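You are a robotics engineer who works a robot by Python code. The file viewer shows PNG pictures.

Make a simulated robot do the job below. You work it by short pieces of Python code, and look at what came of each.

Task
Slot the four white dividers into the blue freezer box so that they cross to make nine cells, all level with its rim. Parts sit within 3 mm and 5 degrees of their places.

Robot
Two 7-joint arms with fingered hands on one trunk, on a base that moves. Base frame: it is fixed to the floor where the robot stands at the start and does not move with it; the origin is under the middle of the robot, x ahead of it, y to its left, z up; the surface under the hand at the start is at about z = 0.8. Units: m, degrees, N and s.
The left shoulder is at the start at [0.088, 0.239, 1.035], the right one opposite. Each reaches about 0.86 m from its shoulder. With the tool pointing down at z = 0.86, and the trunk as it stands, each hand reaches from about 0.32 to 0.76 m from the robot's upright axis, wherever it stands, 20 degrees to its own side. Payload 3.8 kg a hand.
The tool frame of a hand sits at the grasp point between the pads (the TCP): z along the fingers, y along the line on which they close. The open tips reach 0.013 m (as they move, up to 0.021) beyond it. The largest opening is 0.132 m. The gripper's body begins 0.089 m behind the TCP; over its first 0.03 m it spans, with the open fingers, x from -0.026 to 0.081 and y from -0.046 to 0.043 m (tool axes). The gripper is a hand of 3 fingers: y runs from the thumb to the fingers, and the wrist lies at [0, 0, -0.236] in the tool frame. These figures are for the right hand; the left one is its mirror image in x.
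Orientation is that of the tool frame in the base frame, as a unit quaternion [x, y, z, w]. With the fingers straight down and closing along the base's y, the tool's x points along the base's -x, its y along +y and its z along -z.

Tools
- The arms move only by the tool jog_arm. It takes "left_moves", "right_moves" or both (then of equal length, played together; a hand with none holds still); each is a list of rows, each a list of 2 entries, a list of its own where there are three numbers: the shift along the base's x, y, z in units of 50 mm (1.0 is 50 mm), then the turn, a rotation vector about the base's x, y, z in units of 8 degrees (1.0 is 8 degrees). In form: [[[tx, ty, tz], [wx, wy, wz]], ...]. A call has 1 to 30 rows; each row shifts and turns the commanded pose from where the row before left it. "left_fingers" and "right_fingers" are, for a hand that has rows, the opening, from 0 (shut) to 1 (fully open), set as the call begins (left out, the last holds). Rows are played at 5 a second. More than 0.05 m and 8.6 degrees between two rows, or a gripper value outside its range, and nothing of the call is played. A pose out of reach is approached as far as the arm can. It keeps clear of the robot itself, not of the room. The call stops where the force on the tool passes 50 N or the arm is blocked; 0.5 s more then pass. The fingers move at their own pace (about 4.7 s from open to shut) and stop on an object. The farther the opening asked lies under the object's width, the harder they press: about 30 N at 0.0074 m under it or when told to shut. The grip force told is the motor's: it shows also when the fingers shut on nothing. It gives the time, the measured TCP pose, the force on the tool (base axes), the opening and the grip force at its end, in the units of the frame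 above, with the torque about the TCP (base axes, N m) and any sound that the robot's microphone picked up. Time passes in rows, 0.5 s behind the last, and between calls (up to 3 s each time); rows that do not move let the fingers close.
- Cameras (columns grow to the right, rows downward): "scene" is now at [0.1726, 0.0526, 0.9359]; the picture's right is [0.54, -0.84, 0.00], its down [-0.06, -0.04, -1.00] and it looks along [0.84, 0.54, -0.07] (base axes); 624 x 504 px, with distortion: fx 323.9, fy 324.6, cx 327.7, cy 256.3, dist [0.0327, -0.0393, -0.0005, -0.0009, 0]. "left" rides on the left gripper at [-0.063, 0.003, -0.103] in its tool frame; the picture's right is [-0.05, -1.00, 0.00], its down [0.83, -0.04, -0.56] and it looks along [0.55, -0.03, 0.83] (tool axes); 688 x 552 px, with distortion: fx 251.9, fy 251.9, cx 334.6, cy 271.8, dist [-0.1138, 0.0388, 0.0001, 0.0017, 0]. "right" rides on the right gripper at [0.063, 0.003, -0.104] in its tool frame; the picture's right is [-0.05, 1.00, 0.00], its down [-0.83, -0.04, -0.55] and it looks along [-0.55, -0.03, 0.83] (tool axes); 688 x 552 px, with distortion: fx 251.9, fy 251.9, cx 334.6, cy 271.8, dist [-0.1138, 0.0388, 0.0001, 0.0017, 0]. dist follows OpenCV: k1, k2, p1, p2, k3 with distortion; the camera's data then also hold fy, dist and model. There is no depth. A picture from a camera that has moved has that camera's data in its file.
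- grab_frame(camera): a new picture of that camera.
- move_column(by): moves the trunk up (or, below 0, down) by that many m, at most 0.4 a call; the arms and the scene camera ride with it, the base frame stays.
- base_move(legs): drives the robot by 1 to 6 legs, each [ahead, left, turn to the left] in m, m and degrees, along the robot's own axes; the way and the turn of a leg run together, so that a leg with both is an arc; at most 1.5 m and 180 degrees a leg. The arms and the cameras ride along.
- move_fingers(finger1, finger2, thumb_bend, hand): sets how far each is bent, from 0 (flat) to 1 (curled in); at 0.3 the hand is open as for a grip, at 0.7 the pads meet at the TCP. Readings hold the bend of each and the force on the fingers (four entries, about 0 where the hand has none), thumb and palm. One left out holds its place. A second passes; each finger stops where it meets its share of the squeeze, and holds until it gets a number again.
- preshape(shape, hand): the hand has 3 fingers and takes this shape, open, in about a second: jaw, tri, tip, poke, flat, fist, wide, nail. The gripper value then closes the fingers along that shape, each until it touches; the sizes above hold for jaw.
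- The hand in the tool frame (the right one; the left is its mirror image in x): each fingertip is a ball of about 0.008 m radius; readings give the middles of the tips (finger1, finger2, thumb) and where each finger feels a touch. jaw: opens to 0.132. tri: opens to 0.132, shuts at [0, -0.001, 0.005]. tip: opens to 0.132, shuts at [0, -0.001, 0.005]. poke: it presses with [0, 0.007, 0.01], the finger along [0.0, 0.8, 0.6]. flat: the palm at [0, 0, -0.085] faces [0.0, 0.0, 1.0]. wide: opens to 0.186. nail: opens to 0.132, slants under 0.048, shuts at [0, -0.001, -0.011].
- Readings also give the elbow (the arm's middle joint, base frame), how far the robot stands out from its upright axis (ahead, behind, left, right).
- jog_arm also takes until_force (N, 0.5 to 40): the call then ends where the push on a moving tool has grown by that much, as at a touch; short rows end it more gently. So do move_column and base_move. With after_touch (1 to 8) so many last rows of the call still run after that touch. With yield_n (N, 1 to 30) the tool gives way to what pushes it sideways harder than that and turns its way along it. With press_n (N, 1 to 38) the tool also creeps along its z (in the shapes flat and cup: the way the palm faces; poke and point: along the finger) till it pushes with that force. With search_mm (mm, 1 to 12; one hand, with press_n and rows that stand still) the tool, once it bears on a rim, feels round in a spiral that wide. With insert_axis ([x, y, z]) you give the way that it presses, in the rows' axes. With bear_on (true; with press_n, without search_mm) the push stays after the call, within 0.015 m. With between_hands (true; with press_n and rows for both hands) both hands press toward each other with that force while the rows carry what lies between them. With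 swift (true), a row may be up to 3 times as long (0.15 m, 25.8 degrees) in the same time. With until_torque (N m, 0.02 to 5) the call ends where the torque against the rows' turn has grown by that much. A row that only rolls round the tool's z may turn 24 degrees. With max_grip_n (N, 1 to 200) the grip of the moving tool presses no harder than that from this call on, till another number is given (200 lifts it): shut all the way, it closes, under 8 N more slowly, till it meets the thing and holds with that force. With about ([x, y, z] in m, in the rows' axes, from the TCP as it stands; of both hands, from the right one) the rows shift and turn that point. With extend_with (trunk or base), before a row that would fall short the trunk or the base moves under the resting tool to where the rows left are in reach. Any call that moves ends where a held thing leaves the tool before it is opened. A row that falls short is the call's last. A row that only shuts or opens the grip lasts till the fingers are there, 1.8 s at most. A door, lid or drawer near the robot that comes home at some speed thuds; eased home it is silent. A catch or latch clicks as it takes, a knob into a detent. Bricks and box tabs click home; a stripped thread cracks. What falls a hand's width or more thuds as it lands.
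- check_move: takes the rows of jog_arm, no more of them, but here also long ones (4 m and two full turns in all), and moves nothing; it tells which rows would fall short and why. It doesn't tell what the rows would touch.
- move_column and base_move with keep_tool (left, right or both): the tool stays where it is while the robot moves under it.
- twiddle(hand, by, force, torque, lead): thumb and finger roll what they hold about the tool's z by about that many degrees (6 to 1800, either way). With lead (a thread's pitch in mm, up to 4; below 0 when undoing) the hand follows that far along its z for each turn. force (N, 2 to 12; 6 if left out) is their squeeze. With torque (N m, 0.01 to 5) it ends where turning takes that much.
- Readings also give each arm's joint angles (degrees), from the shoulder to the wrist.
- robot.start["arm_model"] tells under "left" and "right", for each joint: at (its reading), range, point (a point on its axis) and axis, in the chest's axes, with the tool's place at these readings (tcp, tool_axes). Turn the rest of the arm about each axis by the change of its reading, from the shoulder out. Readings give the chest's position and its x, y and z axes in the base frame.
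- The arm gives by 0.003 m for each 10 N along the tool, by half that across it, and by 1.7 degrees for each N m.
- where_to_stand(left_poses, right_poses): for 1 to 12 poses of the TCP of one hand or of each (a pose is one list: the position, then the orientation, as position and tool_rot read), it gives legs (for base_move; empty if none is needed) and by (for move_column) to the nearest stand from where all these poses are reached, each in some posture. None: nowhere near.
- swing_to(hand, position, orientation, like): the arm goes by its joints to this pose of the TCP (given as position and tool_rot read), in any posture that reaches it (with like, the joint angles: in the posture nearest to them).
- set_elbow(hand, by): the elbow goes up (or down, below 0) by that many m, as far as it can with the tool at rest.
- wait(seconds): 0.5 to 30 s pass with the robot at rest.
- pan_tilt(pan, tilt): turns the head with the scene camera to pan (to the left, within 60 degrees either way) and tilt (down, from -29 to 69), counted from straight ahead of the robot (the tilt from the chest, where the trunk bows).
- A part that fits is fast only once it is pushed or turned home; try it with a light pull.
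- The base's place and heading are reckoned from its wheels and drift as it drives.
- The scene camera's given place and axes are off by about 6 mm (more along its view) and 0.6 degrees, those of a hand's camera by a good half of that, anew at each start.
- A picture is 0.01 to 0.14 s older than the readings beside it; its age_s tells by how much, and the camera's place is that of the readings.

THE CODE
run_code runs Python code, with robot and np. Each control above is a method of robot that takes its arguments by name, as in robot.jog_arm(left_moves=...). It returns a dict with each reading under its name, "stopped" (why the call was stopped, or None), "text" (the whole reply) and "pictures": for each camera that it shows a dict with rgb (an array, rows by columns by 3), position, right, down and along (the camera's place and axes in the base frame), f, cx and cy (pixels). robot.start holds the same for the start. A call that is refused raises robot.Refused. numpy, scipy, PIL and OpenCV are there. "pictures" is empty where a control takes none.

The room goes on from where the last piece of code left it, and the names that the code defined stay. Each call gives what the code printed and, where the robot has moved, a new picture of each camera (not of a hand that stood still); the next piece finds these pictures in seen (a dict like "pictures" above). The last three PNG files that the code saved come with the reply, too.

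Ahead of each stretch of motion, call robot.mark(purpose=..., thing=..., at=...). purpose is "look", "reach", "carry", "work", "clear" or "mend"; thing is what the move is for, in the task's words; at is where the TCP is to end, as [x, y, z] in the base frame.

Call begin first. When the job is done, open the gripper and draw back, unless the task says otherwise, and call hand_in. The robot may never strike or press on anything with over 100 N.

Request:
begin()

```text
The code runs in /workdir/runs/start0.
t: 0.0
left_position: [0.3174, 0.4292, 1.0618]
left_tool_rot: [0.0, 1.0, 0.001, 0.001]
left_force: [-0.1, -1.2, 0.4]
left_torque: [-0.02, -0.02, -0.03]
left_width: 0.1317
left_grip_force: 0.0
left_shape: jaw
left_bend: [0.3, 0.3, 0.3]
left_finger forces: [0.0, 0.0, 0.1, 0.0, 0.0, 0.1]
left_fingertips: [[-0.0121, 0.0734, 0.0053], [0.0123, 0.0737, 0.0044], [0.0004, -0.075, 0.0039]]
left_joint angles: [69.3, 146.1, -28.8, 111.7, -41.7, 92.8, -80.1]
left_elbow: [0.0221, 0.4612, 1.2624]
right_position: [0.3696, 0.0342, 1.0131]
right_tool_rot: [-0.001, 1.0, 0.0, 0.0]
right_force: [0.0, -0.1, 0.1]
right_torque: [-0.01, -0.01, -0.01]
right_width: 0.132
right_grip_force: 0.1
right_shape: jaw
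right_bend: [0.3, 0.3, 0.3]
right_finger forces: [0.0, 0.0, 0.0, 0.0, 0.0, 0.0]
right_fingertips: [[0.0126, 0.0746, 0.0049], [-0.0116, 0.0739, 0.0052], [-0.0002, -0.0746, 0.0036]]
right_joint angles: [126.5, 32.0, -48.6, 103.2, 106.8, -114.7, 15.0]
right_elbow: [0.4143, -0.2319, 1.1174]
trunk travel left (down, up): [-0.344, 0.138]
robot x, y, heading: [0.0005, -0.0049, -0.1]
stands out: [0.476, 0.28, 0.532, 0.308]
chest position: [0.0479, -0.0005, 1.0423]
chest axes: [[0.8698, 0.0, -0.4934], [0.0, 1.0, 0.0], [0.4934, 0.0, 0.8698]]
head pan, tilt: [32.7, 3.9]
at 0 s; pictures: scene, right, left
```

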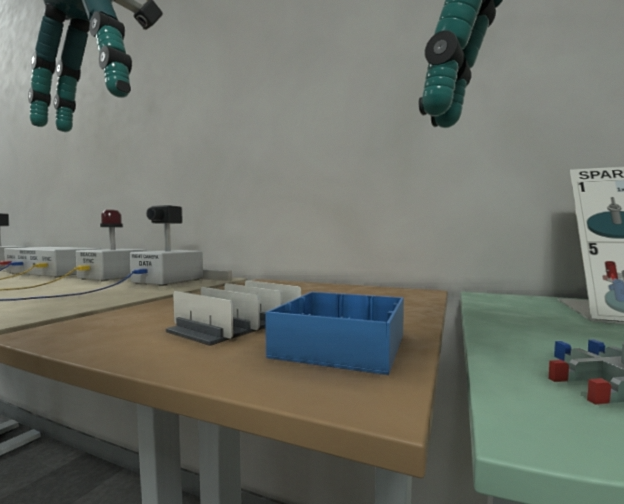

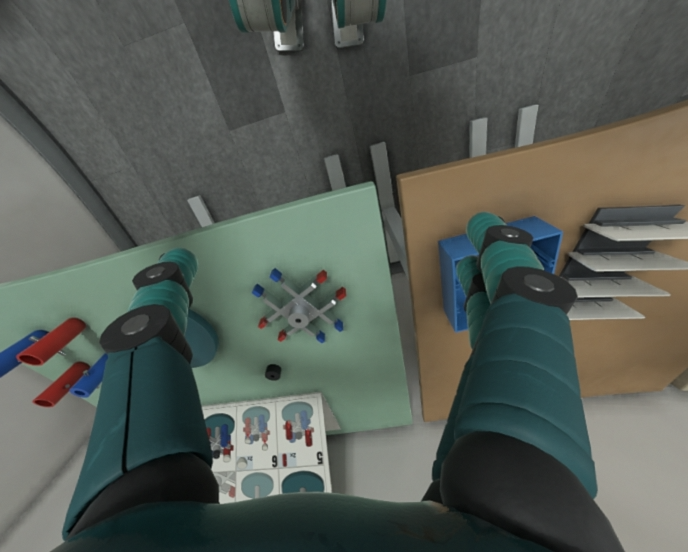

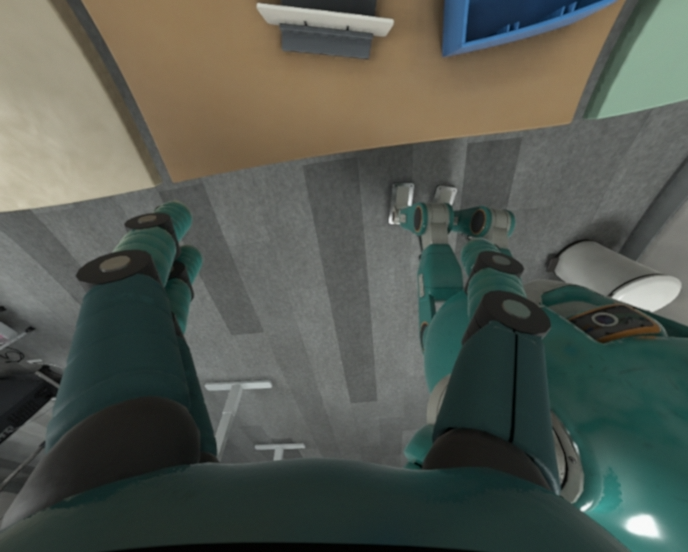

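```python
import numpy as np, cv2, json
from PIL import Image
S=robot.start
print(S.keys())
for k,p in S['pictures'].items():
    print(k,{a:(b if a!='rgb' else b.shape) for a,b in p.items()})
print(json.dumps(S['arm_model'],default=str)[:5000])
def crop(p,box,s,name):
    im=Image.fromarray(p['rgb']).crop(box)
    im=im.resize((im.width*s,im.height*s),Image.BICUBIC); im.save(name)
crop(S['pictures']['scene'],(150,260,430,400),5,'a.png')
crop(S['pictures']['right'],(420,180,688,350),5,'b.png')
crop(S['pictures']['left'],(230,0,640,100),3,'c.png')
```

```text
dict_keys(['stopped', 'text', 't', 'left_position', 'left_tool_rot', 'left_force', 'left_torque', 'left_width', 'left_grip_force', 'left_shape', 'left_bend', 'left_finger forces', 'left_fingertips', 'left_joint angles', 'left_elbow', 'right_position', 'right_tool_rot', 'right_force', 'right_torque', 'right_width', 'right_grip_force', 'right_shape', 'right_bend', 'right_finger forces', 'right_fingertips', 'right_joint angles', 'right_elbow', 'trunk travel left (down, up)', 'robot x, y, heading', 'stands out', 'chest position', 'chest axes', 'head pan, tilt', 'pictures', 'arm_model'])
scene {'position': array([0.1726, 0.0526, 0.9359]), 'right': array([ 0.54  , -0.8417,  0.    ]), 'down': array([-0.0575, -0.0369, -0.9977]), 'along': array([ 0.8397,  0.5387, -0.0684]), 'f': 323.9, 'cx': 327.7, 'cy': 256.3, 'fy': 324.6, 'dist': array([ 0.0327, -0.0393, -0.0005, -0.0009,  0.    ]), 'model': 'radial', 'age_s': 0.035, 'rgb': (504, 624, 3)}
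right {'position': array([0.3081, 0.037 , 1.1165]), 'right': array([ 0.0514,  0.9987, -0.0012]), 'down': array([ 0.8304, -0.0421,  0.5555]), 'along': array([ 0.5547, -0.0296, -0.8315]), 'f': 251.9, 'cx': 334.6, 'cy': 271.8, 'fy': 251.9, 'dist': array([-1.138e-01,  3.880e-02,  1.000e-04,  1.700e-03,  0.000e+00]), 'model': 'radial', 'age_s': 0.039, 'rgb': (552, 688, 3)}
left {'position': array([0.3808, 0.4323, 1.1671]), 'right': array([ 5.400e-02, -9.986e-01,  3.000e-04]), 'down': array([-0.8308, -0.0447,  0.5548]), 'along': array([-0.554 , -0.0302, -0.832 ]), 'f': 251.9, 'cx': 334.6, 'cy': 271.8, 'fy': 251.9, 'dist': array([-1.138e-01,  3.880e-02,  1.000e-04,  1.700e-03,  0.000e+00]), 'model': 'radial', 'age_s': 0.022, 'rgb': (552, 688, 3)}
{"left": {"at": [69.28, 146.11, -28.83, 111.72, -41.7, 92.79, -80.1], "range": [[-66.0, 170.0], [-23.0, 147.0], [-147.0, 147.0], [2.0, 144.0], [-164.0, 164.0], [-115.0, 115.0], [-172.0, 172.0]], "point": [[0.02, 0.1739, 0.0], [0.0391, 0.239, 0.0126], [-0.0178, 0.3045, 0.0554], [-0.1308, 0.46, 0.1772], [-0.0606, 0.4634, 0.2479], [0.1077, 0.4289, 0.355], [0.1349, 0.4289, 0.3072]], "axis": [[0.0, -0.9553, -0.2955], [0.3538, -0.2764, 0.8935], [0.5877, -0.6775, -0.4423], [0.4668, 0.7304, -0.4986], [-0.8314, 0.1703, -0.529], [0.148, 0.9854, 0.0846], [-0.4946, -0.0003, 0.8691]], "slides": [false, false, false, false, false, false, false], "tcp": [0.2246, 0.429, 0.1496], "tool_axes": [[-0.8691, -0.0014, -0.4946], [-0.0014, 1.0, -0.0005], [0.4946, 0.0003, -0.8691]]}, "right": {"at": [126.46, 31.96, -48.62, 103.24, 106.82, -114.74, 15.04], "range": [[-66.0, 170.0], [-23.0, 147.0], [-147.0, 147.0], [2.0, 144.0], [-164.0, 164.0], [-115.0, 115.0], [-172.0, 172.0]], "point": [[0.02, -0.1739, 0.0], [0.0364, -0.2333, 0.0311], [0.1116, -0.2404, 0.0915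], [0.2801, -0.2309, 0.2442], [0.2617, -0.1435, 0.2886], [0.1786, 0.034, 0.3388], [0.2057, 0.034, 0.291]], "axis": [[0.0, -0.9553, 0.2955], [0.5943, -0.2377, -0.7683], [0.7777, -0.0737, 0.6243], [-0.5815, -0.4619, 0.6698], [-0.4107, 0.8773, 0.2484], [0.8405, 0.2587, 0.4761], [0.4929, 0.0001, -0.8701]], "slides": [false, false, false, false, false, false, false], "tcp": [0.2951, 0.034, 0.1332], "tool_axes": [[-0.8701, 0.0008, -0.4929], [0.0006, 1.0, 0.0005], [0.4929, 0.0001, -0.8701]]}}
at 0 s; pictures: a.png, b.png, c.png
```

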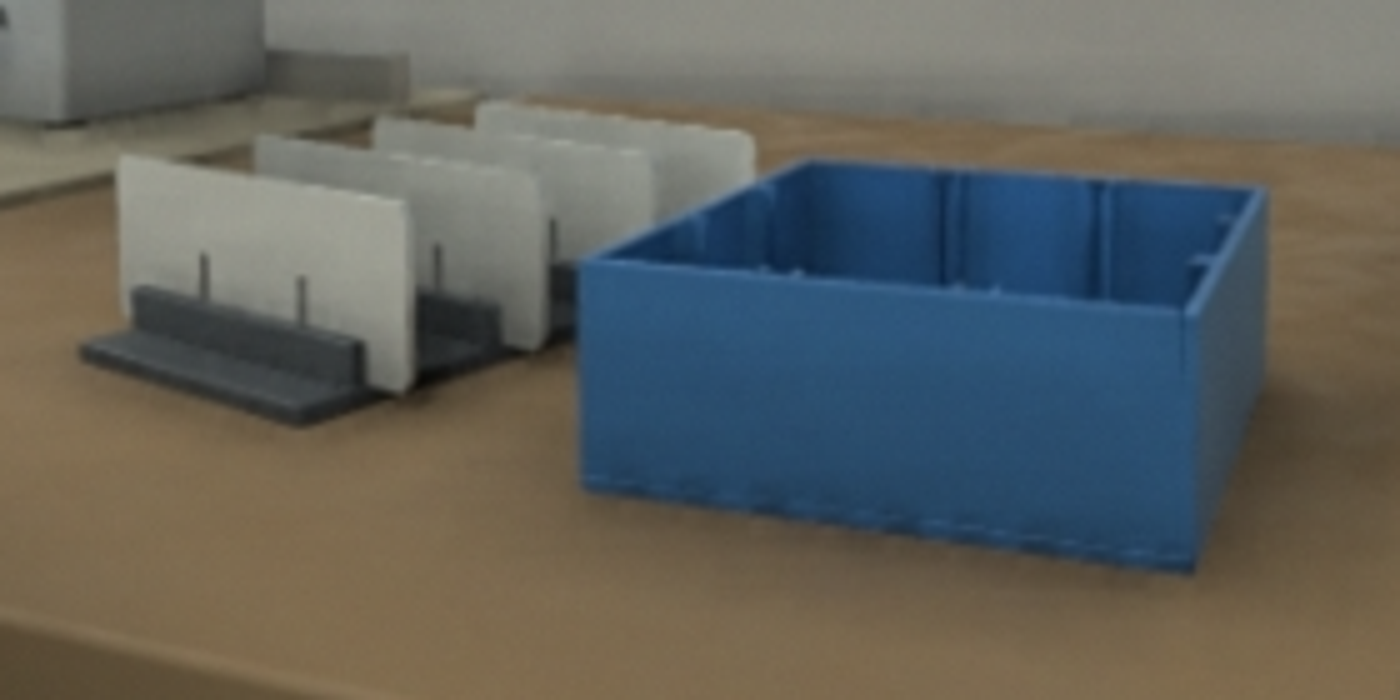

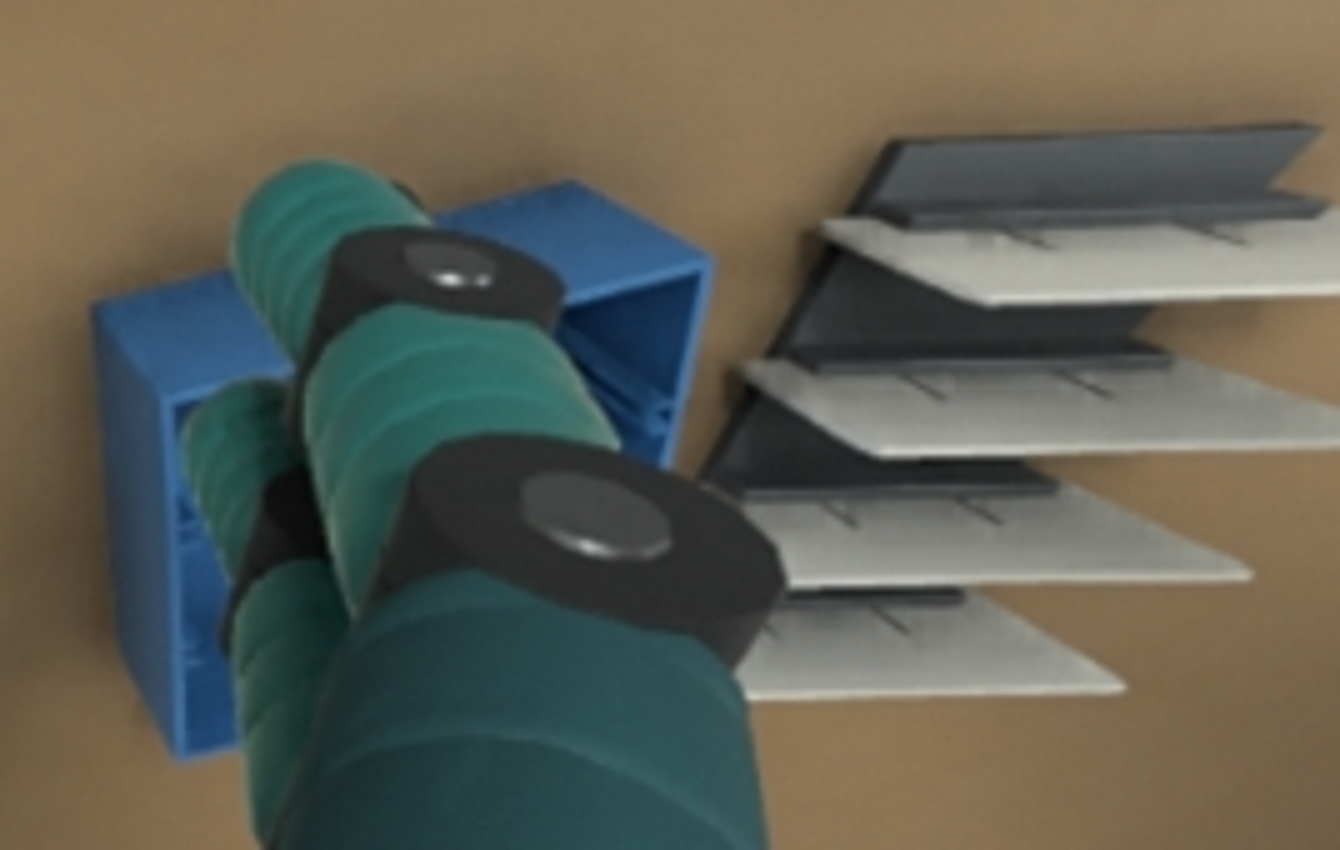

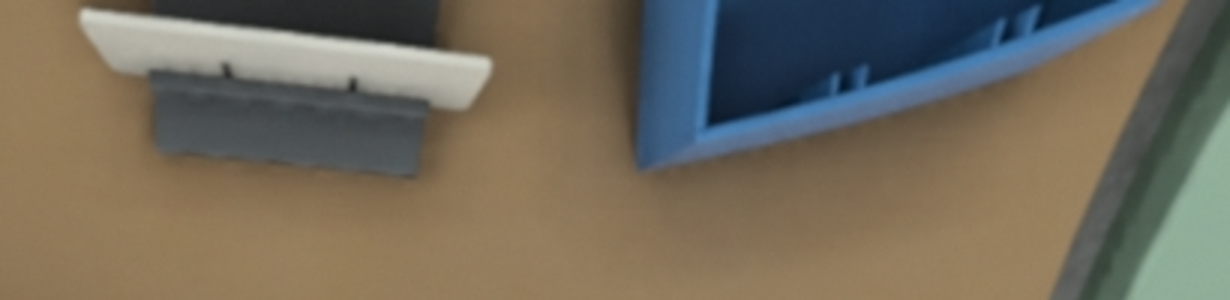

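```python
from scipy.spatial.transform import Rotation as Rot
from scipy.optimize import least_squares
np.set_printoptions(precision=4,suppress=True,linewidth=160)
def KD(p): return np.array([[p['f'],0,p['cx']],[0,p.get('fy',p['f']),p['cy']],[0,0,1.]]),np.array(p['dist'],float)
def CR(p):
    R=np.array([p['right'],p['down'],p['along']],float).T
    u,s,vt=np.linalg.svd(R); return u@vt
def proj(p,X):
    X=np.atleast_2d(np.array(X,float)); K,D=KD(p)
    Xc=(X-p['position'])@CR(p)
    uv,_=cv2.projectPoints(Xc.reshape(-1,1,3),np.zeros(3),np.zeros(3),K,D)
    return uv.reshape(-1,2)
def ray(p,uv):
    K,D=KD(p)
    n=cv2.undistortPointsIter(np.array(uv,float).reshape(-1,1,2),K,D,None,None,(cv2.TERM_CRITERIA_COUNT|cv2.TERM_CRITERIA_EPS,100,1e-10)).reshape(-1,2)
    d=np.c_[n,np.ones(len(n))]@CR(p).T
    return (d/np.linalg.norm(d,axis=1,keepdims=True)).squeeze()
def onz(p,uv,z):
    d=ray(p,uv); return p['position']+d*(z-p['position'][2])/d[2]
def tri(obs):
    A=np.zeros((3,3));b=np.zeros(3)
    for p,uv in obs:
        d=ray(p,uv);M=np.eye(3)-np.outer(d,d);A+=M;b+=M@p['position']
    X=np.linalg.solve(A,b)
    return X,[ (proj(p,X)[0]-uv).round(1) for p,uv in obs]
P0=S['pictures'];sc,ri,le=P0['scene'],P0['right'],P0['left']
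fs=lambda x,y:np.array([150+x/5-.5,260+y/5-.5])
fr=lambda x,y:np.array([420+x/5-.5,180+y/5-.5])
fl=lambda x,y:np.array([230+x/3-.5,y/3-.5])
try:
  print('NL top',tri([(sc,fs(580,263)),(ri,fr(712,258)),(le,fl(697,138))]))
  print('NL bot',tri([(sc,fs(583,490)),(ri,fr(572,180)),(le,fl(642,172))]))
  print('NR top',tri([(sc,fs(1195,312)),(ri,fr(165,398))]))
  print('NR bot',tri([(sc,fs(1194,575)),(ri,fr(95,305))]))
  print('FR top',tri([(sc,fs(1270,187)),(ri,fr(178,760))]))
  print('d1 R top',tri([(sc,fs(410,200)),(ri,fr(990,303)),(le,fl(492,60))]))
  print('d1 L top',tri([(sc,fs(120,156)),(le,fl(82,12))]))
  print('d1 R bot',tri([(sc,fs(408,392)),(ri,fr(820,225)),(le,fl(468,110))]))
  print('d2 R top',tri([(sc,fs(540,172)),(ri,fr(882,456))]))
  print('d3 L top',tri([(sc,fs(377,118)),(ri,fr(1252,576))]))
  print('d4 L top',tri([(sc,fs(478,103)),(ri,fr(1126,689))]))
except Exception as e: print(repr(e))
```

```text
NL top (array([0.444 , 0.3103, 0.8475]), [array([ 0.9, -0.8]), array([-1.2,  2. ]), array([-3. ,  4.5])])
NL bot (array([0.4432, 0.3089, 0.7956]), [array([ 1.2, -1.3]), array([-1.3,  1.4]), array([-2.5,  3.5])])
NR top (array([0.4753, 0.1758, 0.8484]), [array([-1.4, -0.5]), array([-1.2,  0.1])])
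NR bot (array([0.4767, 0.1763, 0.7939]), [array([-1.8, -0.8]), array([-1.4,  0.2])])
FR top (array([0.609 , 0.2083, 0.8486]), [array([-1.5, -0.5]), array([-1.5,  0. ])])
d1 R top (array([0.4572, 0.3828, 0.8521]), [array([ 0.7, -0.8]), array([-2. ,  1.9]), array([-2.3,  5. ])])
d1 L top (array([0.4618, 0.5117, 0.8505]), [array([ 2.9, -0.5]), array([-1.6,  5.3])])
d1 R bot (array([0.4556, 0.3818, 0.8028]), [array([ 1.3, -1.4]), array([-1.8,  1. ]), array([-2.3,  3.8])])
d2 R top (array([0.5009, 0.3818, 0.8519]), [array([-0.4, -0.2]), array([-0.7,  0.1])])
d3 L top (array([0.5499, 0.5089, 0.8507]), [array([-0.3, -0.2]), array([-0.9,  0.1])])
d4 L top (array([0.5963, 0.5087, 0.8504]), [array([-0.3, -0.2]), array([-0.8,  0. ])])
at 0 s; pictures: none, as the robot has not moved
```

```python
def grab(cam,n=4):
    ims=[]
    for i in range(n):
        r=robot.grab_frame(camera=cam); p=r['pictures'][cam]; ims.append(p['rgb'].astype(float))
    p=dict(p); p['rgb']=np.mean(ims,0).round().astype(np.uint8); p['flt']=np.mean(ims,0); p['r']={k:v for k,v in r.items() if k!='pictures'}
    return p
sc0=grab('scene',6);ri0=grab('right',6);le0=grab('left',6)
print(sc0['r']['text'])
def crop(p,box,s,name,gain=1.0,gamma=1.0):
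    a=p['flt'] if 'flt' in p else p['rgb'].astype(float)
    a=a[box[1]:box[3],box[0]:box[2]]
    a=cv2.resize(a.astype(np.float32),None,fx=s,fy=s,interpolation=cv2.INTER_CUBIC)
    a=np.clip(255*(np.clip(a,0,255)/255)**gamma*gain,0,255).astype(np.uint8)
    if name: Image.fromarray(a).save(name)
    return a
crop(sc0,(160,272,310,352),10,'a.png',1.4)
crop(ri0,(550,195,688,330),9,'b.png',1.2)
crop(sc0,(260,282,410,382),10,'c.png',1.6)
```

```text
taken
at 0 s; pictures: a.png, b.png, c.png
```

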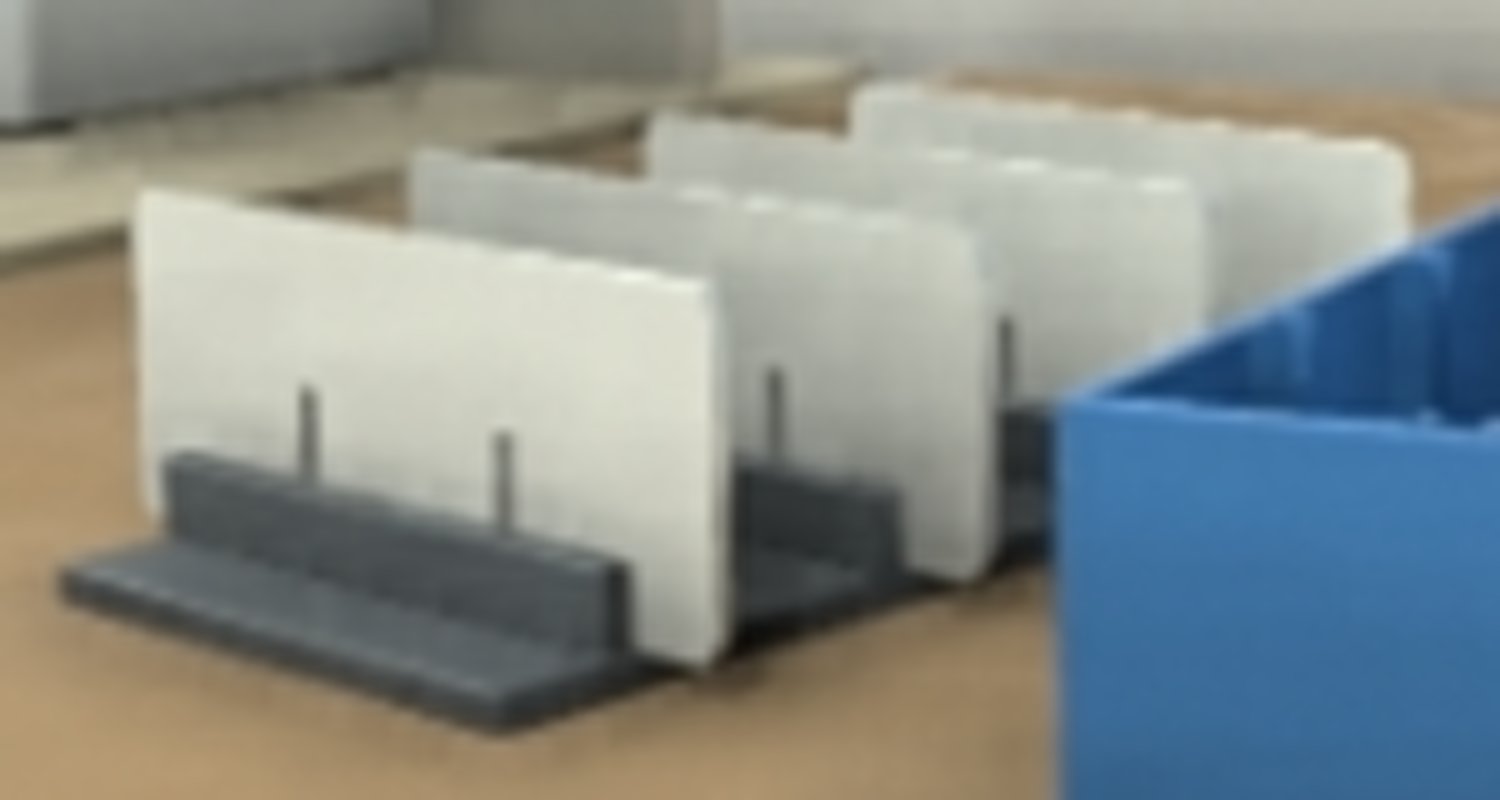

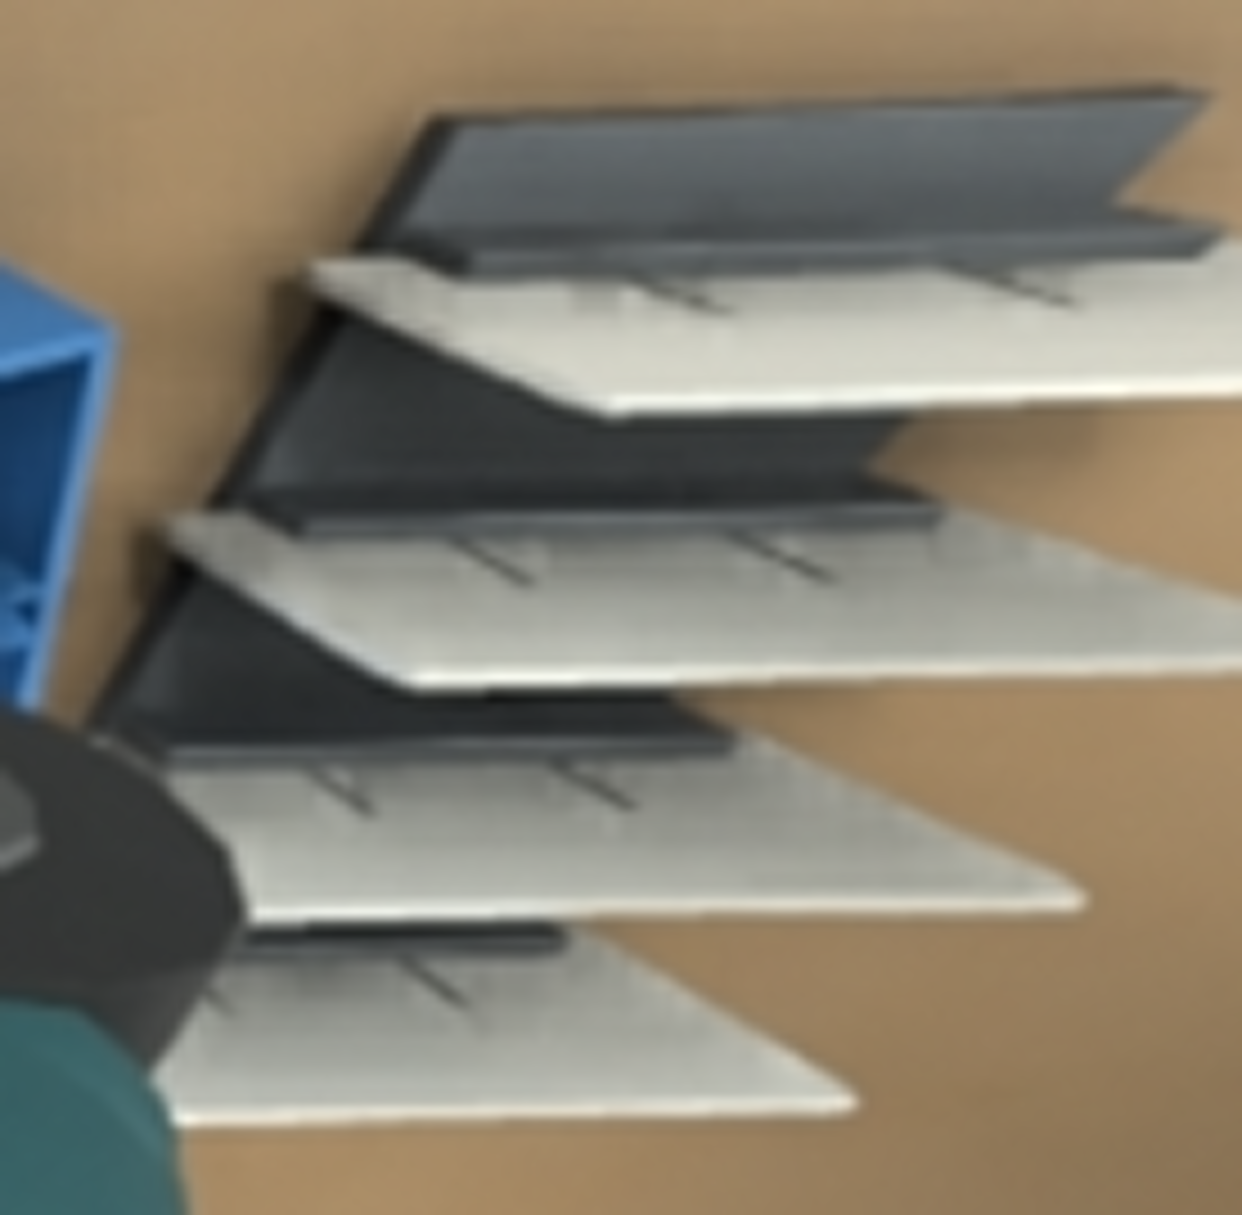

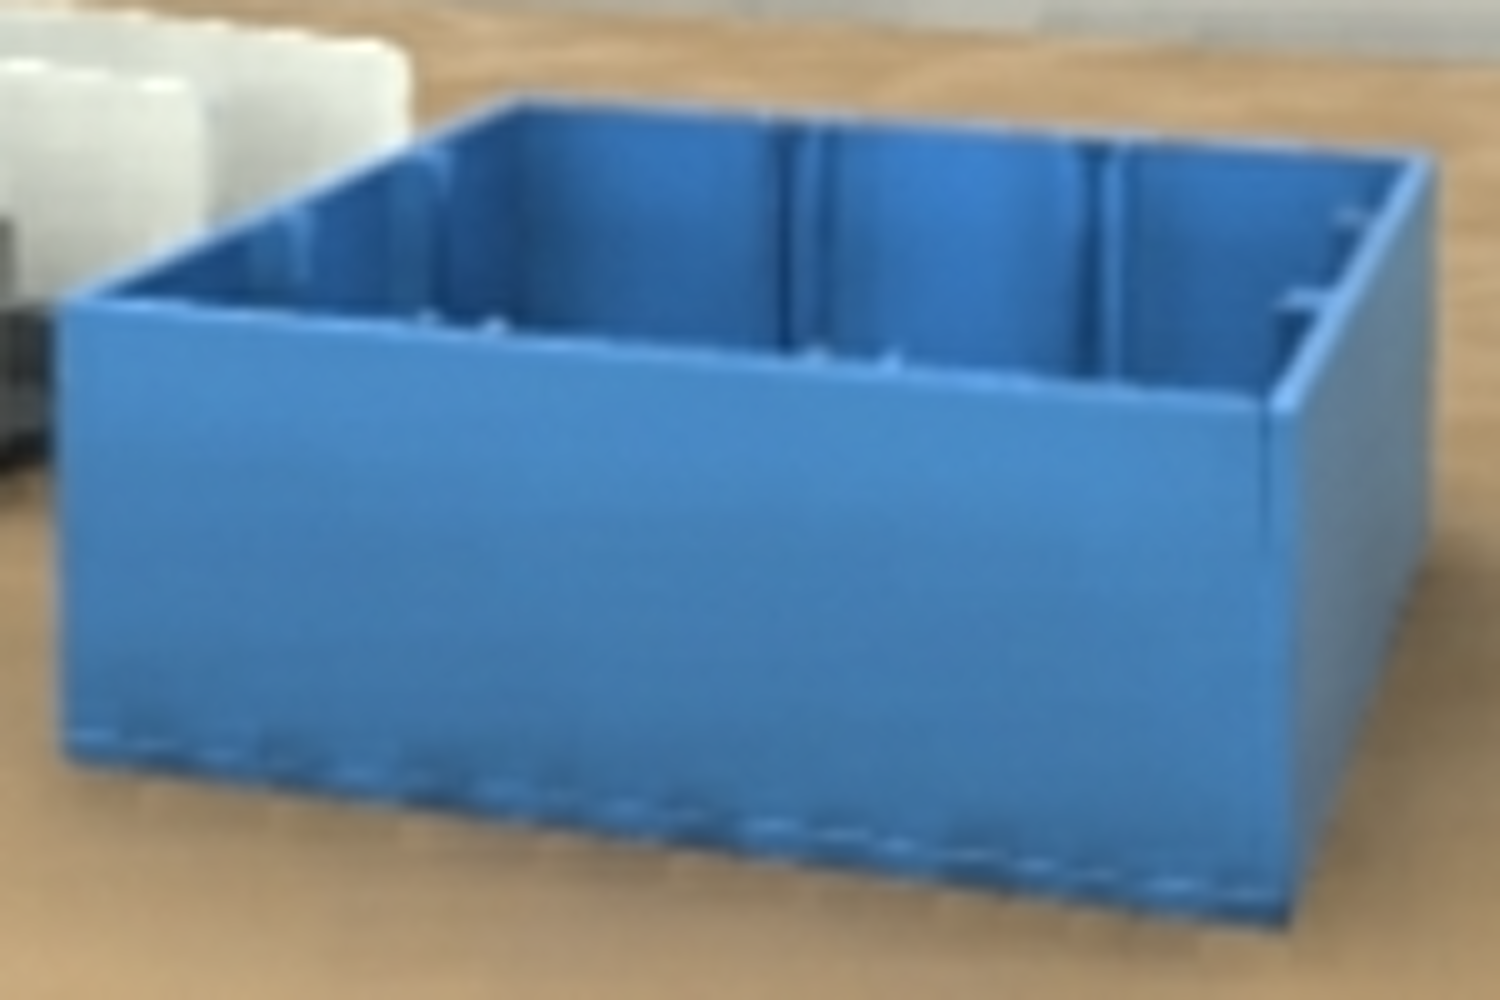

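```python
for uv in [(172,182),(370,150),(572,123),(590,118),(150,187),(0,212)]: print('left cam table edge',uv,onz(le0,uv,0.795))
for uv in [(398,176),(688,102),(423,421),(660,388)]: print('right cam table edge',uv,onz(ri0,uv,0.795))
for uv in [(478,120),(528,106),(378,143),(290,50),(348,45)]: print('right cam floor',uv,onz(ri0,uv,0.02))
for uv in [(402,185),(445,187),(270,384),(207,386),(303,445),(610,280)]: print('left cam floor',uv,onz(le0,uv,0.02))
AM=S['arm_model']
def fk(side,q,ch=None):
    m=AM[side]; T=np.eye(4); pts=[];axs=[]
    for i in range(7):
        a=np.array(m['axis'][i]);a=a/np.linalg.norm(a);p=np.array(m['point'][i])
        pts.append(T[:3,:3]@p+T[:3,3]);axs.append(T[:3,:3]@a)
        R=Rot.from_rotvec(a*np.radians(q[i]-m['at'][i])).as_matrix()
        M=np.eye(4);M[:3,:3]=R;M[:3,3]=p-R@p;T=T@M
    p=T[:3,:3]@np.array(m['tcp'])+T[:3,3];R=T[:3,:3]@np.array(m['tool_axes']).T
    cp,cR=ch if ch else (np.array(S['chest position']),np.array(S['chest axes']).T)
    return cR@p+cp,cR@R,np.array(pts)@cR.T+cp,np.array(axs)@cR.T
for s in ['left','right']:
    p,R,pts,ax=fk(s,S[s+'_joint angles']);print(p,S[s+'_position']);print(R);print(pts)
R0=np.diag([-1.,1,-1])
def Rz(a): return Rot.from_euler('z',a,degrees=True).as_matrix()
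def Rx(a): return Rot.from_euler('x',a,degrees=True).as_matrix()
def Ry(a): return Rot.from_euler('y',a,degrees=True).as_matrix()
def Q(R): return Rot.from_matrix(R).as_quat().tolist()
def pose(p,R): return list(map(float,p))+Q(R)
try:
    r=robot.where_to_stand(left_poses=[pose([0.458,0.446,0.84],Rz(90)@R0),pose([0.596,0.446,0.84],Rz(90)@R0),pose([0.526,0.26,0.92],Rz(103)@R0)],right_poses=[pose([0.526,0.28,0.92],Rz(13)@R0),pose([0.526,0.28,0.84],Rz(13)@R0)])
    print(r['text'])
except Exception as e: print(repr(e))
```

```text
left cam table edge (172, 182) [0.282  0.6722 0.795 ]
left cam table edge (370, 150) [0.3361 0.3813 0.795 ]
left cam table edge (572, 123) [0.3917 0.1123 0.795 ]
left cam table edge (590, 118) [0.3982 0.0922 0.795 ]
left cam table edge (150, 187) [0.2738 0.7102 0.795 ]
left cam table edge (0, 212) [0.2209 0.9722 0.795 ]
right cam table edge (398, 176) [0.3833 0.1117 0.795 ]
right cam table edge (688, 102) [0.3215 0.4169 0.795 ]
right cam table edge (423, 421) [1.0283 0.2427 0.795 ]
right cam table edge (660, 388) [0.9012 0.7951 0.795 ]
right cam floor (478, 120) [0.3556 0.5928 0.02  ]
right cam floor (528, 106) [0.3121 0.7773 0.02  ]
right cam floor (378, 143) [0.4305 0.2024 0.02  ]
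right cam floor (290, 50) [ 0.1108 -0.1099  0.02  ]
right cam floor (348, 45) [0.1089 0.0905 0.02  ]
left cam floor (402, 185) [0.1048 0.112  0.02  ]
left cam floor (445, 187) [ 0.1112 -0.0893  0.02  ]
left cam floor (270, 384) [-1.5058  0.8568  0.02  ]
left cam floor (207, 386) [-1.5986  1.4061  0.02  ]
left cam floor (303, 445) [-2.7192  0.6198  0.02  ]
left cam floor (610, 280) [-0.3527 -1.2837  0.02  ]
[0.3172 0.4284 1.0618] [0.3174, 0.4292, 1.0618]
[[-1.     -0.0011  0.0021]
 [-0.0011  1.      0.0002]
 [-0.0021  0.0002 -1.    ]]
[[0.0653 0.1734 1.0324]
 [0.0881 0.2385 1.034 ]
 [0.0598 0.304  1.0993]
 [0.0215 0.4595 1.2609]
 [0.1175 0.4629 1.2879]
 [0.3167 0.4284 1.2982]
 [0.3168 0.4283 1.2432]]
[0.3706 0.0336 1.013 ] [0.3696, 0.0342, 1.0131]
[[-1.      0.0013  0.0001]
 [ 0.0013  1.      0.0015]
 [-0.0001  0.0016 -1.    ]]
[[ 0.0653 -0.1744  1.0324]
 [ 0.0949 -0.2338  1.0514]
 [ 0.1901 -0.2409  1.0669]
 [ 0.412  -0.2316  1.1168]
 [ 0.4179 -0.1442  1.1645]
 [ 0.3706  0.0333  1.2493]
 [ 0.3706  0.0334  1.1944]]
legs: [[0.075, 0.225, 0.0]]
by: 0.0
at 0 s; pictures: scene
```

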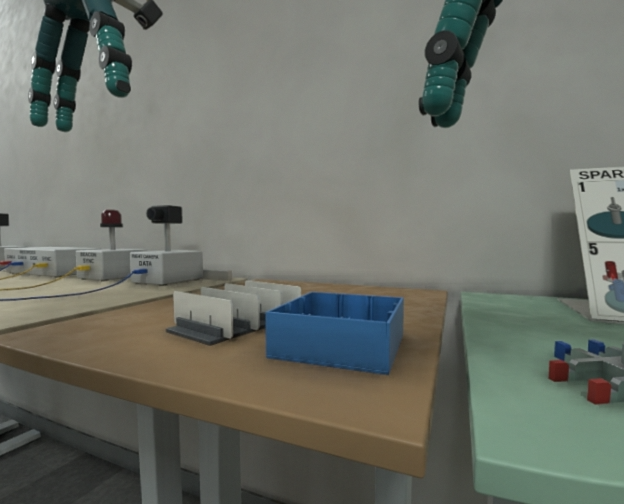

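```python
def Rq(q): return Rot.from_quat(q).as_matrix()
def longrows(p0,R0_,wps):
    rows=[];p=np.array(p0,float);R=R0_
    for (p1,R1) in wps:
        p1=np.array(p1,float)
        rows.append([((p1-p)/0.05).tolist(),(np.degrees(Rot.from_matrix(R1@R.T).as_rotvec())/8).tolist()]);p=p1;R=R1
    return rows
def test(stand,Hh=(0.47,0.30,1.03)):
    o=np.array([stand[0],stand[1],0]);H=np.array(Hh)
    RL=Rz(90)@R0; RH=Rx(-90)@RL
    L=[([0.458,0.446,0.92],RL),([0.458,0.446,0.842],RL),([0.458,0.446,0.93],RL),(H+[0,0.017,0],RH),(H+[0,0.08,0],RH),([0.503,0.446,0.92],RL),([0.596,0.446,0.92],RL),([0.596,0.446,0.842],RL),([0.596,0.446,0.92],RL),([0.55,0.265,0.92],Rz(103.5)@R0),([0.55,0.265,0.85],Rz(103.5)@R0),([0.52,0.28,0.92],Rz(13.5)@R0),([0.53,0.24,0.85],Rz(13.5)@R0)]
    r=robot.check_move(left_moves=longrows(S['left_position'],Rq(S['left_tool_rot']),[(np.array(p)-o,R) for p,R in L]))
    print('LEFT',r['text'])
    for yaw in (90,-90):
      for fin in (yaw+13.5,13.5):
        RR=Rx(90)@Rz(yaw)@R0
        Rr=[(H+[0,-0.09,0],RR),(H+[0,-0.017,0],RR),([0.526,0.28,0.93],Rz(fin)@R0),([0.526,0.28,0.84],Rz(fin)@R0),([0.55,0.265,0.84],Rz(fin)@R0),([0.55,0.265,0.93],Rz(fin)@R0),(H+[0,-0.09,0],RR)]
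        r=robot.check_move(right_moves=longrows(S['right_position'],Rq(S['right_tool_rot']),[(np.array(p)-o,R) for p,R in Rr]))
        print('RIGHT',yaw,fin,r['text'])
    return r
r=test((0.06,0.30));print(r.keys())
```

```text
LEFT left hand would fall short: row 2, 7, 8, 9, 10, 11, 12, 13 (row 2: the arm would meet the other arm; short by 0.004 m and 0.0 degrees; another posture of the arm reaches the last pose; with extend_with the robot looks for a place from which the rows are in reach)
left fingertips at the last pose, as now bent (base frame): [[0.464, 0.015, 0.845], [0.44, 0.009, 0.845], [0.487, -0.133, 0.847]]
RIGHT 90 103.5 every row is in reach
right fingertips at the last pose, as now bent (base frame): [[0.337, -0.085, 1.018], [0.337, -0.085, 1.042], [0.486, -0.086, 1.03]]
RIGHT 90 13.5 every row is in reach
right fingertips at the last pose, as now bent (base frame): [[0.337, -0.085, 1.018], [0.337, -0.085, 1.042], [0.486, -0.086, 1.03]]
RIGHT -90 -76.5 every row is in reach
right fingertips at the last pose, as now bent (base frame): [[0.485, -0.085, 1.042], [0.485, -0.085, 1.018], [0.336, -0.086, 1.03]]
RIGHT -90 13.5 every row is in reach
right fingertips at the last pose, as now bent (base frame): [[0.485, -0.085, 1.042], [0.485, -0.085, 1.018], [0.336, -0.086, 1.03]]
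dict_keys(['stopped', 'text', 'every row is in reach', 'right fingertips at the last pose, as now bent (base frame)', 'pictures'])
at 0 s; pictures: scene
```

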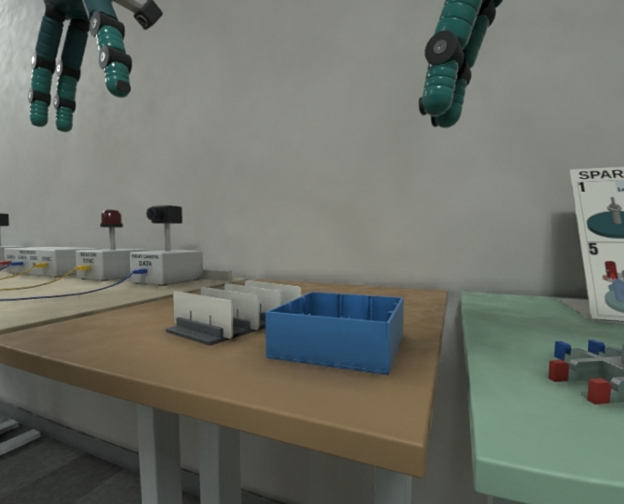

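```python
RL=Rz(90)@R0; RHL=Rx(-90)@RL; RHR=Rx(90)@RL; RB=Rz(13.5)@R0; RU=Rz(103.5)@R0
def test2(stand,H):
    o=np.array([stand[0],stand[1],0]);H=np.array(H)
    W=(H+[0,-0.10,0],RHR)
    seq=[(([0.458,0.446,0.92],RL),W),(([0.458,0.446,0.842],RL),W),(([0.458,0.446,0.93],RL),W),((H+[0,0.017,0],RHL),W),
     ((H+[0,0.017,0],RHL),(H+[0,-0.017,0],RHR)),((H+[0,0.07,0],RHL),(H+[0,-0.017,0],RHR)),
     (([0.503,0.446,0.92],RL),([0.53,0.238,0.92],RB)),(([0.503,0.446,0.92],RL),([0.52,0.28,0.92],RB)),(([0.503,0.446,0.92],RL),([0.52,0.28,0.84],RB)),
     (([0.55,0.446,0.92],RL),([0.45,0.05,1.0],RB)),(([0.596,0.446,0.842],RL),([0.45,0.05,1.0],RB)),(([0.596,0.446,0.92],RL),([0.45,0.05,1.0],RB)),
     (([0.55,0.265,0.92],RU),([0.45,0.05,1.0],RB)),(([0.55,0.265,0.85],RU),([0.45,0.05,1.0],RB))]
    l=longrows(S['left_position'],Rq(S['left_tool_rot']),[(np.array(a[0])-o,a[1]) for a,b in seq])
    r=longrows(S['right_position'],Rq(S['right_tool_rot']),[(np.array(b[0])-o,b[1]) for a,b in seq])
    print(robot.check_move(left_moves=l,right_moves=r)['text'])
test2((0.06,0.27),(0.49,0.29,1.01))
test2((0.04,0.27),(0.49,0.29,1.01))
```

```text
left hand would fall short: row 11, 12, 13, 14 (row 11: joint 2 at its end (1 is at the shoulder); short by 0.091 m and 0.0 degrees; another posture of the arm reaches the last pose; with extend_with the robot looks for a place from which the rows are in reach)
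left fingertips at the last pose, as now bent (base frame): [[0.415, -0.011, 0.845], [0.42, -0.034, 0.845], [0.562, 0.012, 0.847]]
right fingertips at the last pose, as now bent (base frame): [[0.362, -0.151, 0.995], [0.385, -0.145, 0.995], [0.408, -0.293, 0.996]]
left hand would fall short: row 10, 11, 12, 13, 14 (row 10: joint 2 at its end (1 is at the shoulder); short by 0.019 m and 0.0 degrees; another posture of the arm reaches the last pose; with extend_with the robot looks for a place from which the rows are in reach)
left fingertips at the last pose, as now bent (base frame): [[0.435, -0.011, 0.845], [0.44, -0.034, 0.845], [0.582, 0.012, 0.847]]
right fingertips at the last pose, as now bent (base frame): [[0.382, -0.151, 0.995], [0.405, -0.145, 0.995], [0.428, -0.293, 0.996]]
at 0 s; pictures: scene
```

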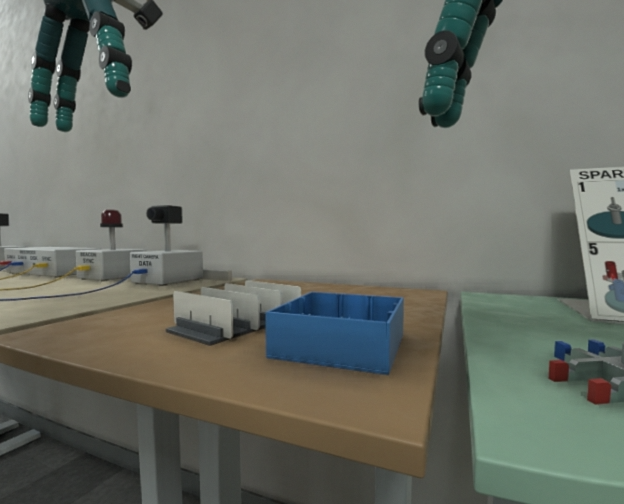

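```python
def ik(side,p,R,q0,ch=None,w=0.002,qref=None):
    rg=np.array(AM[side]['range']);mid=rg.mean(1);half=(rg[:,1]-rg[:,0])/2
    def f(q):
        pp,RR,_,_=fk(side,q,ch)
        reg=w*((q-mid)/half)**3 if qref is None else w*(q-qref)/100
        return np.r_[(pp-p)*10,Rot.from_matrix(RR@R.T).as_rotvec()*3,reg*10]
    s=least_squares(f,np.clip(q0,rg[:,0]+.1,rg[:,1]-.1),bounds=(rg[:,0],rg[:,1]),x_scale=50,max_nfev=80)
    pp,RR,pts,_=fk(side,s.x,ch)
    return s.x,np.linalg.norm(pp-p),pts[3]
o=np.array([0.07,0.27,0]);H=np.array([0.49,0.29,1.01])
Lseq=[([0.458,0.446,0.92],RL),([0.458,0.446,0.842],RL),(H+[0,0.017,0],RHL),([0.596,0.446,0.92],RL),([0.596,0.446,0.842],RL),([0.55,0.265,0.92],RU),([0.55,0.265,0.85],RU)]
for q0 in (S['left_joint angles'],[110,50,-40,100,100,-100,0],[110,50,40,100,-100,100,0],[110,50,-40,100,-60,90,0]):
    q=np.array(q0,float);print('from',q0)
    for p,R in Lseq:
        q,e,el=ik('left',np.array(p)-o,R,q);print(q.round(0),round(e,4),el)
Rseq=[(H+[0,-0.1,0],RHR),(H+[0,-0.017,0],RHR),([0.52,0.28,0.92],RB),([0.52,0.28,0.84],RB),([0.53,0.238,0.92],RB)]
for q0 in (S['right_joint angles'],[110,50,-40,100,-60,90,0]):
    q=np.array(q0,float);print('right from',q0)
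    for p,R in Rseq:
        q,e,el=ik('right',np.array(p)-o,R,q);print(q.round(0),round(e,4),el)
```

```text
from [69.3, 146.1, -28.8, 111.7, -41.7, 92.8, -80.1]
[-21. 139.  68. 121. -60.  76.  67.] 0.0 [0.251  0.436  1.2119]
[-32. 142.  66. 125. -71.  67.  72.] 0.0 [0.2754 0.4314 1.1858]
[-35. 134.  50. 119.  50.  45. -48.] 0.0 [0.2527 0.4686 1.1628]
[-47. 147.  90.  93. -71.  87.  53.] 0.014 [0.3079 0.4125 1.152 ]
[-56. 147.  90.  97. -78.  79.  55.] 0.0169 [0.3139 0.4205 1.119 ]
[-42. 147.  90. 112. -69.  71.  86.] 0.0954 [0.3024 0.4086 1.1695]
[-51. 147.  90. 115. -77.  66.  88.] 0.1012 [0.3111 0.4157 1.1383]
from [110, 50, -40, 100, 100, -100, 0]
[ 126.   80.  -74.  130.  111.  -90. -101.] 0.0 [0.3031 0.4625 1.1445]
[117.  78. -79. 133.  99. -83. -99.] 0.0 [0.3138 0.4639 1.1111]
[  53.   33.    6.  125.  107.  -69. -122.] 0.0 [0.2482 0.3734 0.7866]
[ 127.   69.  -81.   99.  106.  -91. -121.] 0.0 [0.3471 0.4151 1.1405]
[ 119.   68.  -82.  102.   99.  -84. -120.] 0.0 [0.3543 0.4196 1.103 ]
[133.  44. -81.  95. 107. -89. -87.] 0.0 [0.3992 0.2829 1.1505]
[126.  42. -83.  97. 101. -84. -85.] 0.0 [0.4087 0.2843 1.1121]
from [110, 50, 40, 100, -100, 100, 0]
[128.  80. -76. 130. -69.  89.  78.] 0.0 [0.3012 0.4621 1.1495]
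[118.  78. -81. 133. -81.  82.  81.] 0.0 [0.3132 0.4632 1.1153]
[ 59.  71. -22. 125. -34.  34.  27.] 0.0 [0.245  0.5054 0.9396]
[130.  69. -86.  99. -72.  89.  58.] 0.0 [0.3443 0.4135 1.1512]
[121.  68. -87. 102. -79.  82.  60.] 0.0 [0.3533 0.4177 1.1135]
[136.  44. -85.  95. -70.  86.  92.] 0.0 [0.3946 0.2815 1.1646]
[129.  43. -87.  97. -77.  81.  95.] 0.0 [0.406  0.2821 1.1261]
from [110, 50, -40, 100, -60, 90, 0]
[128.  80. -76. 130. -69.  89.  78.] 0.0 [0.3012 0.4621 1.1495]
[118.  78. -81. 133. -81.  82.  81.] 0.0 [0.3132 0.4632 1.1153]
[ 59.  71. -22. 125. -34.  34.  27.] 0.0 [0.245  0.5054 0.9397]
[130.  69. -86.  99. -72.  89.  58.] 0.0 [0.3443 0.4135 1.1512]
[121.  68. -87. 102. -79.  82.  60.] 0.0 [0.3533 0.4177 1.1135]
[136.  44. -85.  95. -70.  86.  92.] 0.0 [0.3946 0.2815 1.1646]
[129.  43. -87.  97. -77.  81.  95.] 0.0 [0.406  0.2821 1.1261]
right from [126.5, 32.0, -48.6, 103.2, 106.8, -114.7, 15.0]
[  50.   34.   13.  123.  112.  -74. -124.] 0.0 [ 0.2354 -0.3872  0.7857]
[  56.   32.   -1.  126.  101.  -63. -119.] 0.0 [ 0.263  -0.3622  0.7905]
[134.  44. -80. 100. 108. -89. -18.] 0.0 [ 0.3979 -0.2844  1.1541]
[126.  42. -84. 103. 100. -83. -16.] 0.0 [ 0.4093 -0.2843  1.1099]
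[132.  51. -81. 104. 108. -89. -22.] 0.0 [ 0.3891 -0.3225  1.1538]
right from [110, 50, -40, 100, -60, 90, 0]
[ 49.  70. -10. 123. -34.  43.  27.] 0.0 [ 0.2152 -0.5156  0.9218]
[ 60.  57. -19. 126. -59.  38.  48.] 0.0 [ 0.2712 -0.4591  0.8821]
[142.  45. -92. 100. -65.  80. 159.] 0.0 [ 0.3831 -0.2791  1.1935]
[134.  42. -94. 103. -74.  74. 162.] 0.0 [ 0.4008 -0.2758  1.1493]
[140.  51. -91. 104. -67.  82. 156.] 0.0 [ 0.3775 -0.3178  1.1864]
at 0 s; pictures: none, as the robot has not moved
```

```python
robot.mark(purpose="reach",thing="first white divider",at=[0.458,0.446,0.843])
r=robot.base_move(legs=[[0.07,0.275,0]])
print(r['text'])
r=robot.pan_tilt(pan=13,tilt=5)
print(r['text']);last=r
```

```text
t: 3.3
left_position: [0.3863, 0.7056, 1.0626]
left_tool_rot: [0.0, 1.0, 0.001, 0.001]
left_force: [0.0, -0.5, -0.1]
left_torque: [-0.01, 0.02, 0.04]
left_width: 0.1317
left_grip_force: 0.0
left_shape: jaw
left_bend: [0.3, 0.3, 0.3]
left_finger forces: [0.1, 0.0, 0.1, 0.0, 0.0, 0.1]
left_fingertips: [[-0.0121, 0.0734, 0.0053], [0.0123, 0.0737, 0.0044], [0.0004, -0.075, 0.0039]]
left_joint angles: [69.3, 146.1, -28.8, 111.7, -41.7, 92.8, -80.1]
left_elbow: [0.0921, 0.737, 1.2623]
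right_position: [0.4405, 0.3101, 1.0138]
right_tool_rot: [-0.001, 1.0, 0.0, 0.0]
right_force: [0.4, 0.4, 1.3]
right_torque: [0.01, 0.02, 0.01]
right_width: 0.132
right_grip_force: 0.0
right_shape: jaw
right_bend: [0.3, 0.3, 0.3]
right_finger forces: [0.0, 0.0, 0.0, 0.0, 0.0, 0.1]
right_fingertips: [[0.0126, 0.0746, 0.0049], [-0.0116, 0.0739, 0.0052], [-0.0002, -0.0746, 0.0036]]
right_joint angles: [126.5, 32.0, -48.6, 103.2, 106.8, -114.7, 15.0]
right_elbow: [0.4842, 0.0449, 1.1191]
trunk travel left (down, up): [-0.344, 0.138]
robot x, y, heading: [0.0696, 0.2788, 0.0]
stands out: [0.476, 0.28, 0.532, 0.308]
chest position: [0.1172, 0.2768, 1.042]
chest axes: [[0.8698, 0.0006, -0.4934], [-0.0009, 1.0, -0.0003], [0.4934, 0.0007, 0.8698]]
head pan, tilt: [32.7, 3.9]
t: 4.5
left_position: [0.3863, 0.7054, 1.0627]
left_tool_rot: [0.0, 1.0, 0.001, 0.001]
left_force: [-0.1, -0.4, 0.1]
left_torque: [-0.04, 0.03, 0.01]
left_width: 0.1317
left_grip_force: 0.1
left_shape: jaw
left_bend: [0.3, 0.3, 0.3]
left_finger forces: [0.0, 0.0, 0.1, 0.0, 0.0, 0.0]
left_fingertips: [[-0.0121, 0.0734, 0.0053], [0.0123, 0.0737, 0.0044], [0.0004, -0.075, 0.0039]]
left_joint angles: [69.3, 146.1, -28.8, 111.7, -41.7, 92.8, -80.1]
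left_elbow: [0.0921, 0.737, 1.2623]
right_position: [0.4406, 0.31, 1.0138]
right_tool_rot: [-0.001, 1.0, 0.0, 0.0]
right_force: [1.1, -0.5, -0.4]
right_torque: [0.0, 0.01, 0.01]
right_width: 0.132
right_grip_force: 0.0
right_shape: jaw
right_bend: [0.3, 0.3, 0.3]
right_finger forces: [0.0, 0.0, 0.0, 0.0, 0.0, 0.1]
right_fingertips: [[0.0126, 0.0746, 0.0049], [-0.0116, 0.0739, 0.0052], [-0.0002, -0.0746, 0.0036]]
right_joint angles: [126.5, 32.0, -48.6, 103.2, 106.8, -114.7, 15.0]
right_elbow: [0.4842, 0.0449, 1.1191]
trunk travel left (down, up): [-0.344, 0.138]
robot x, y, heading: [0.0696, 0.2789, 0.0]
stands out: [0.476, 0.28, 0.532, 0.308]
chest position: [0.1173, 0.2766, 1.042]
chest axes: [[0.8698, 0.0007, -0.4935], [-0.0008, 1.0, 0.0], [0.4935, 0.0004, 0.8698]]
head pan, tilt: [13.1, 5.0]
at 5 s; pictures: scene, right, left
```

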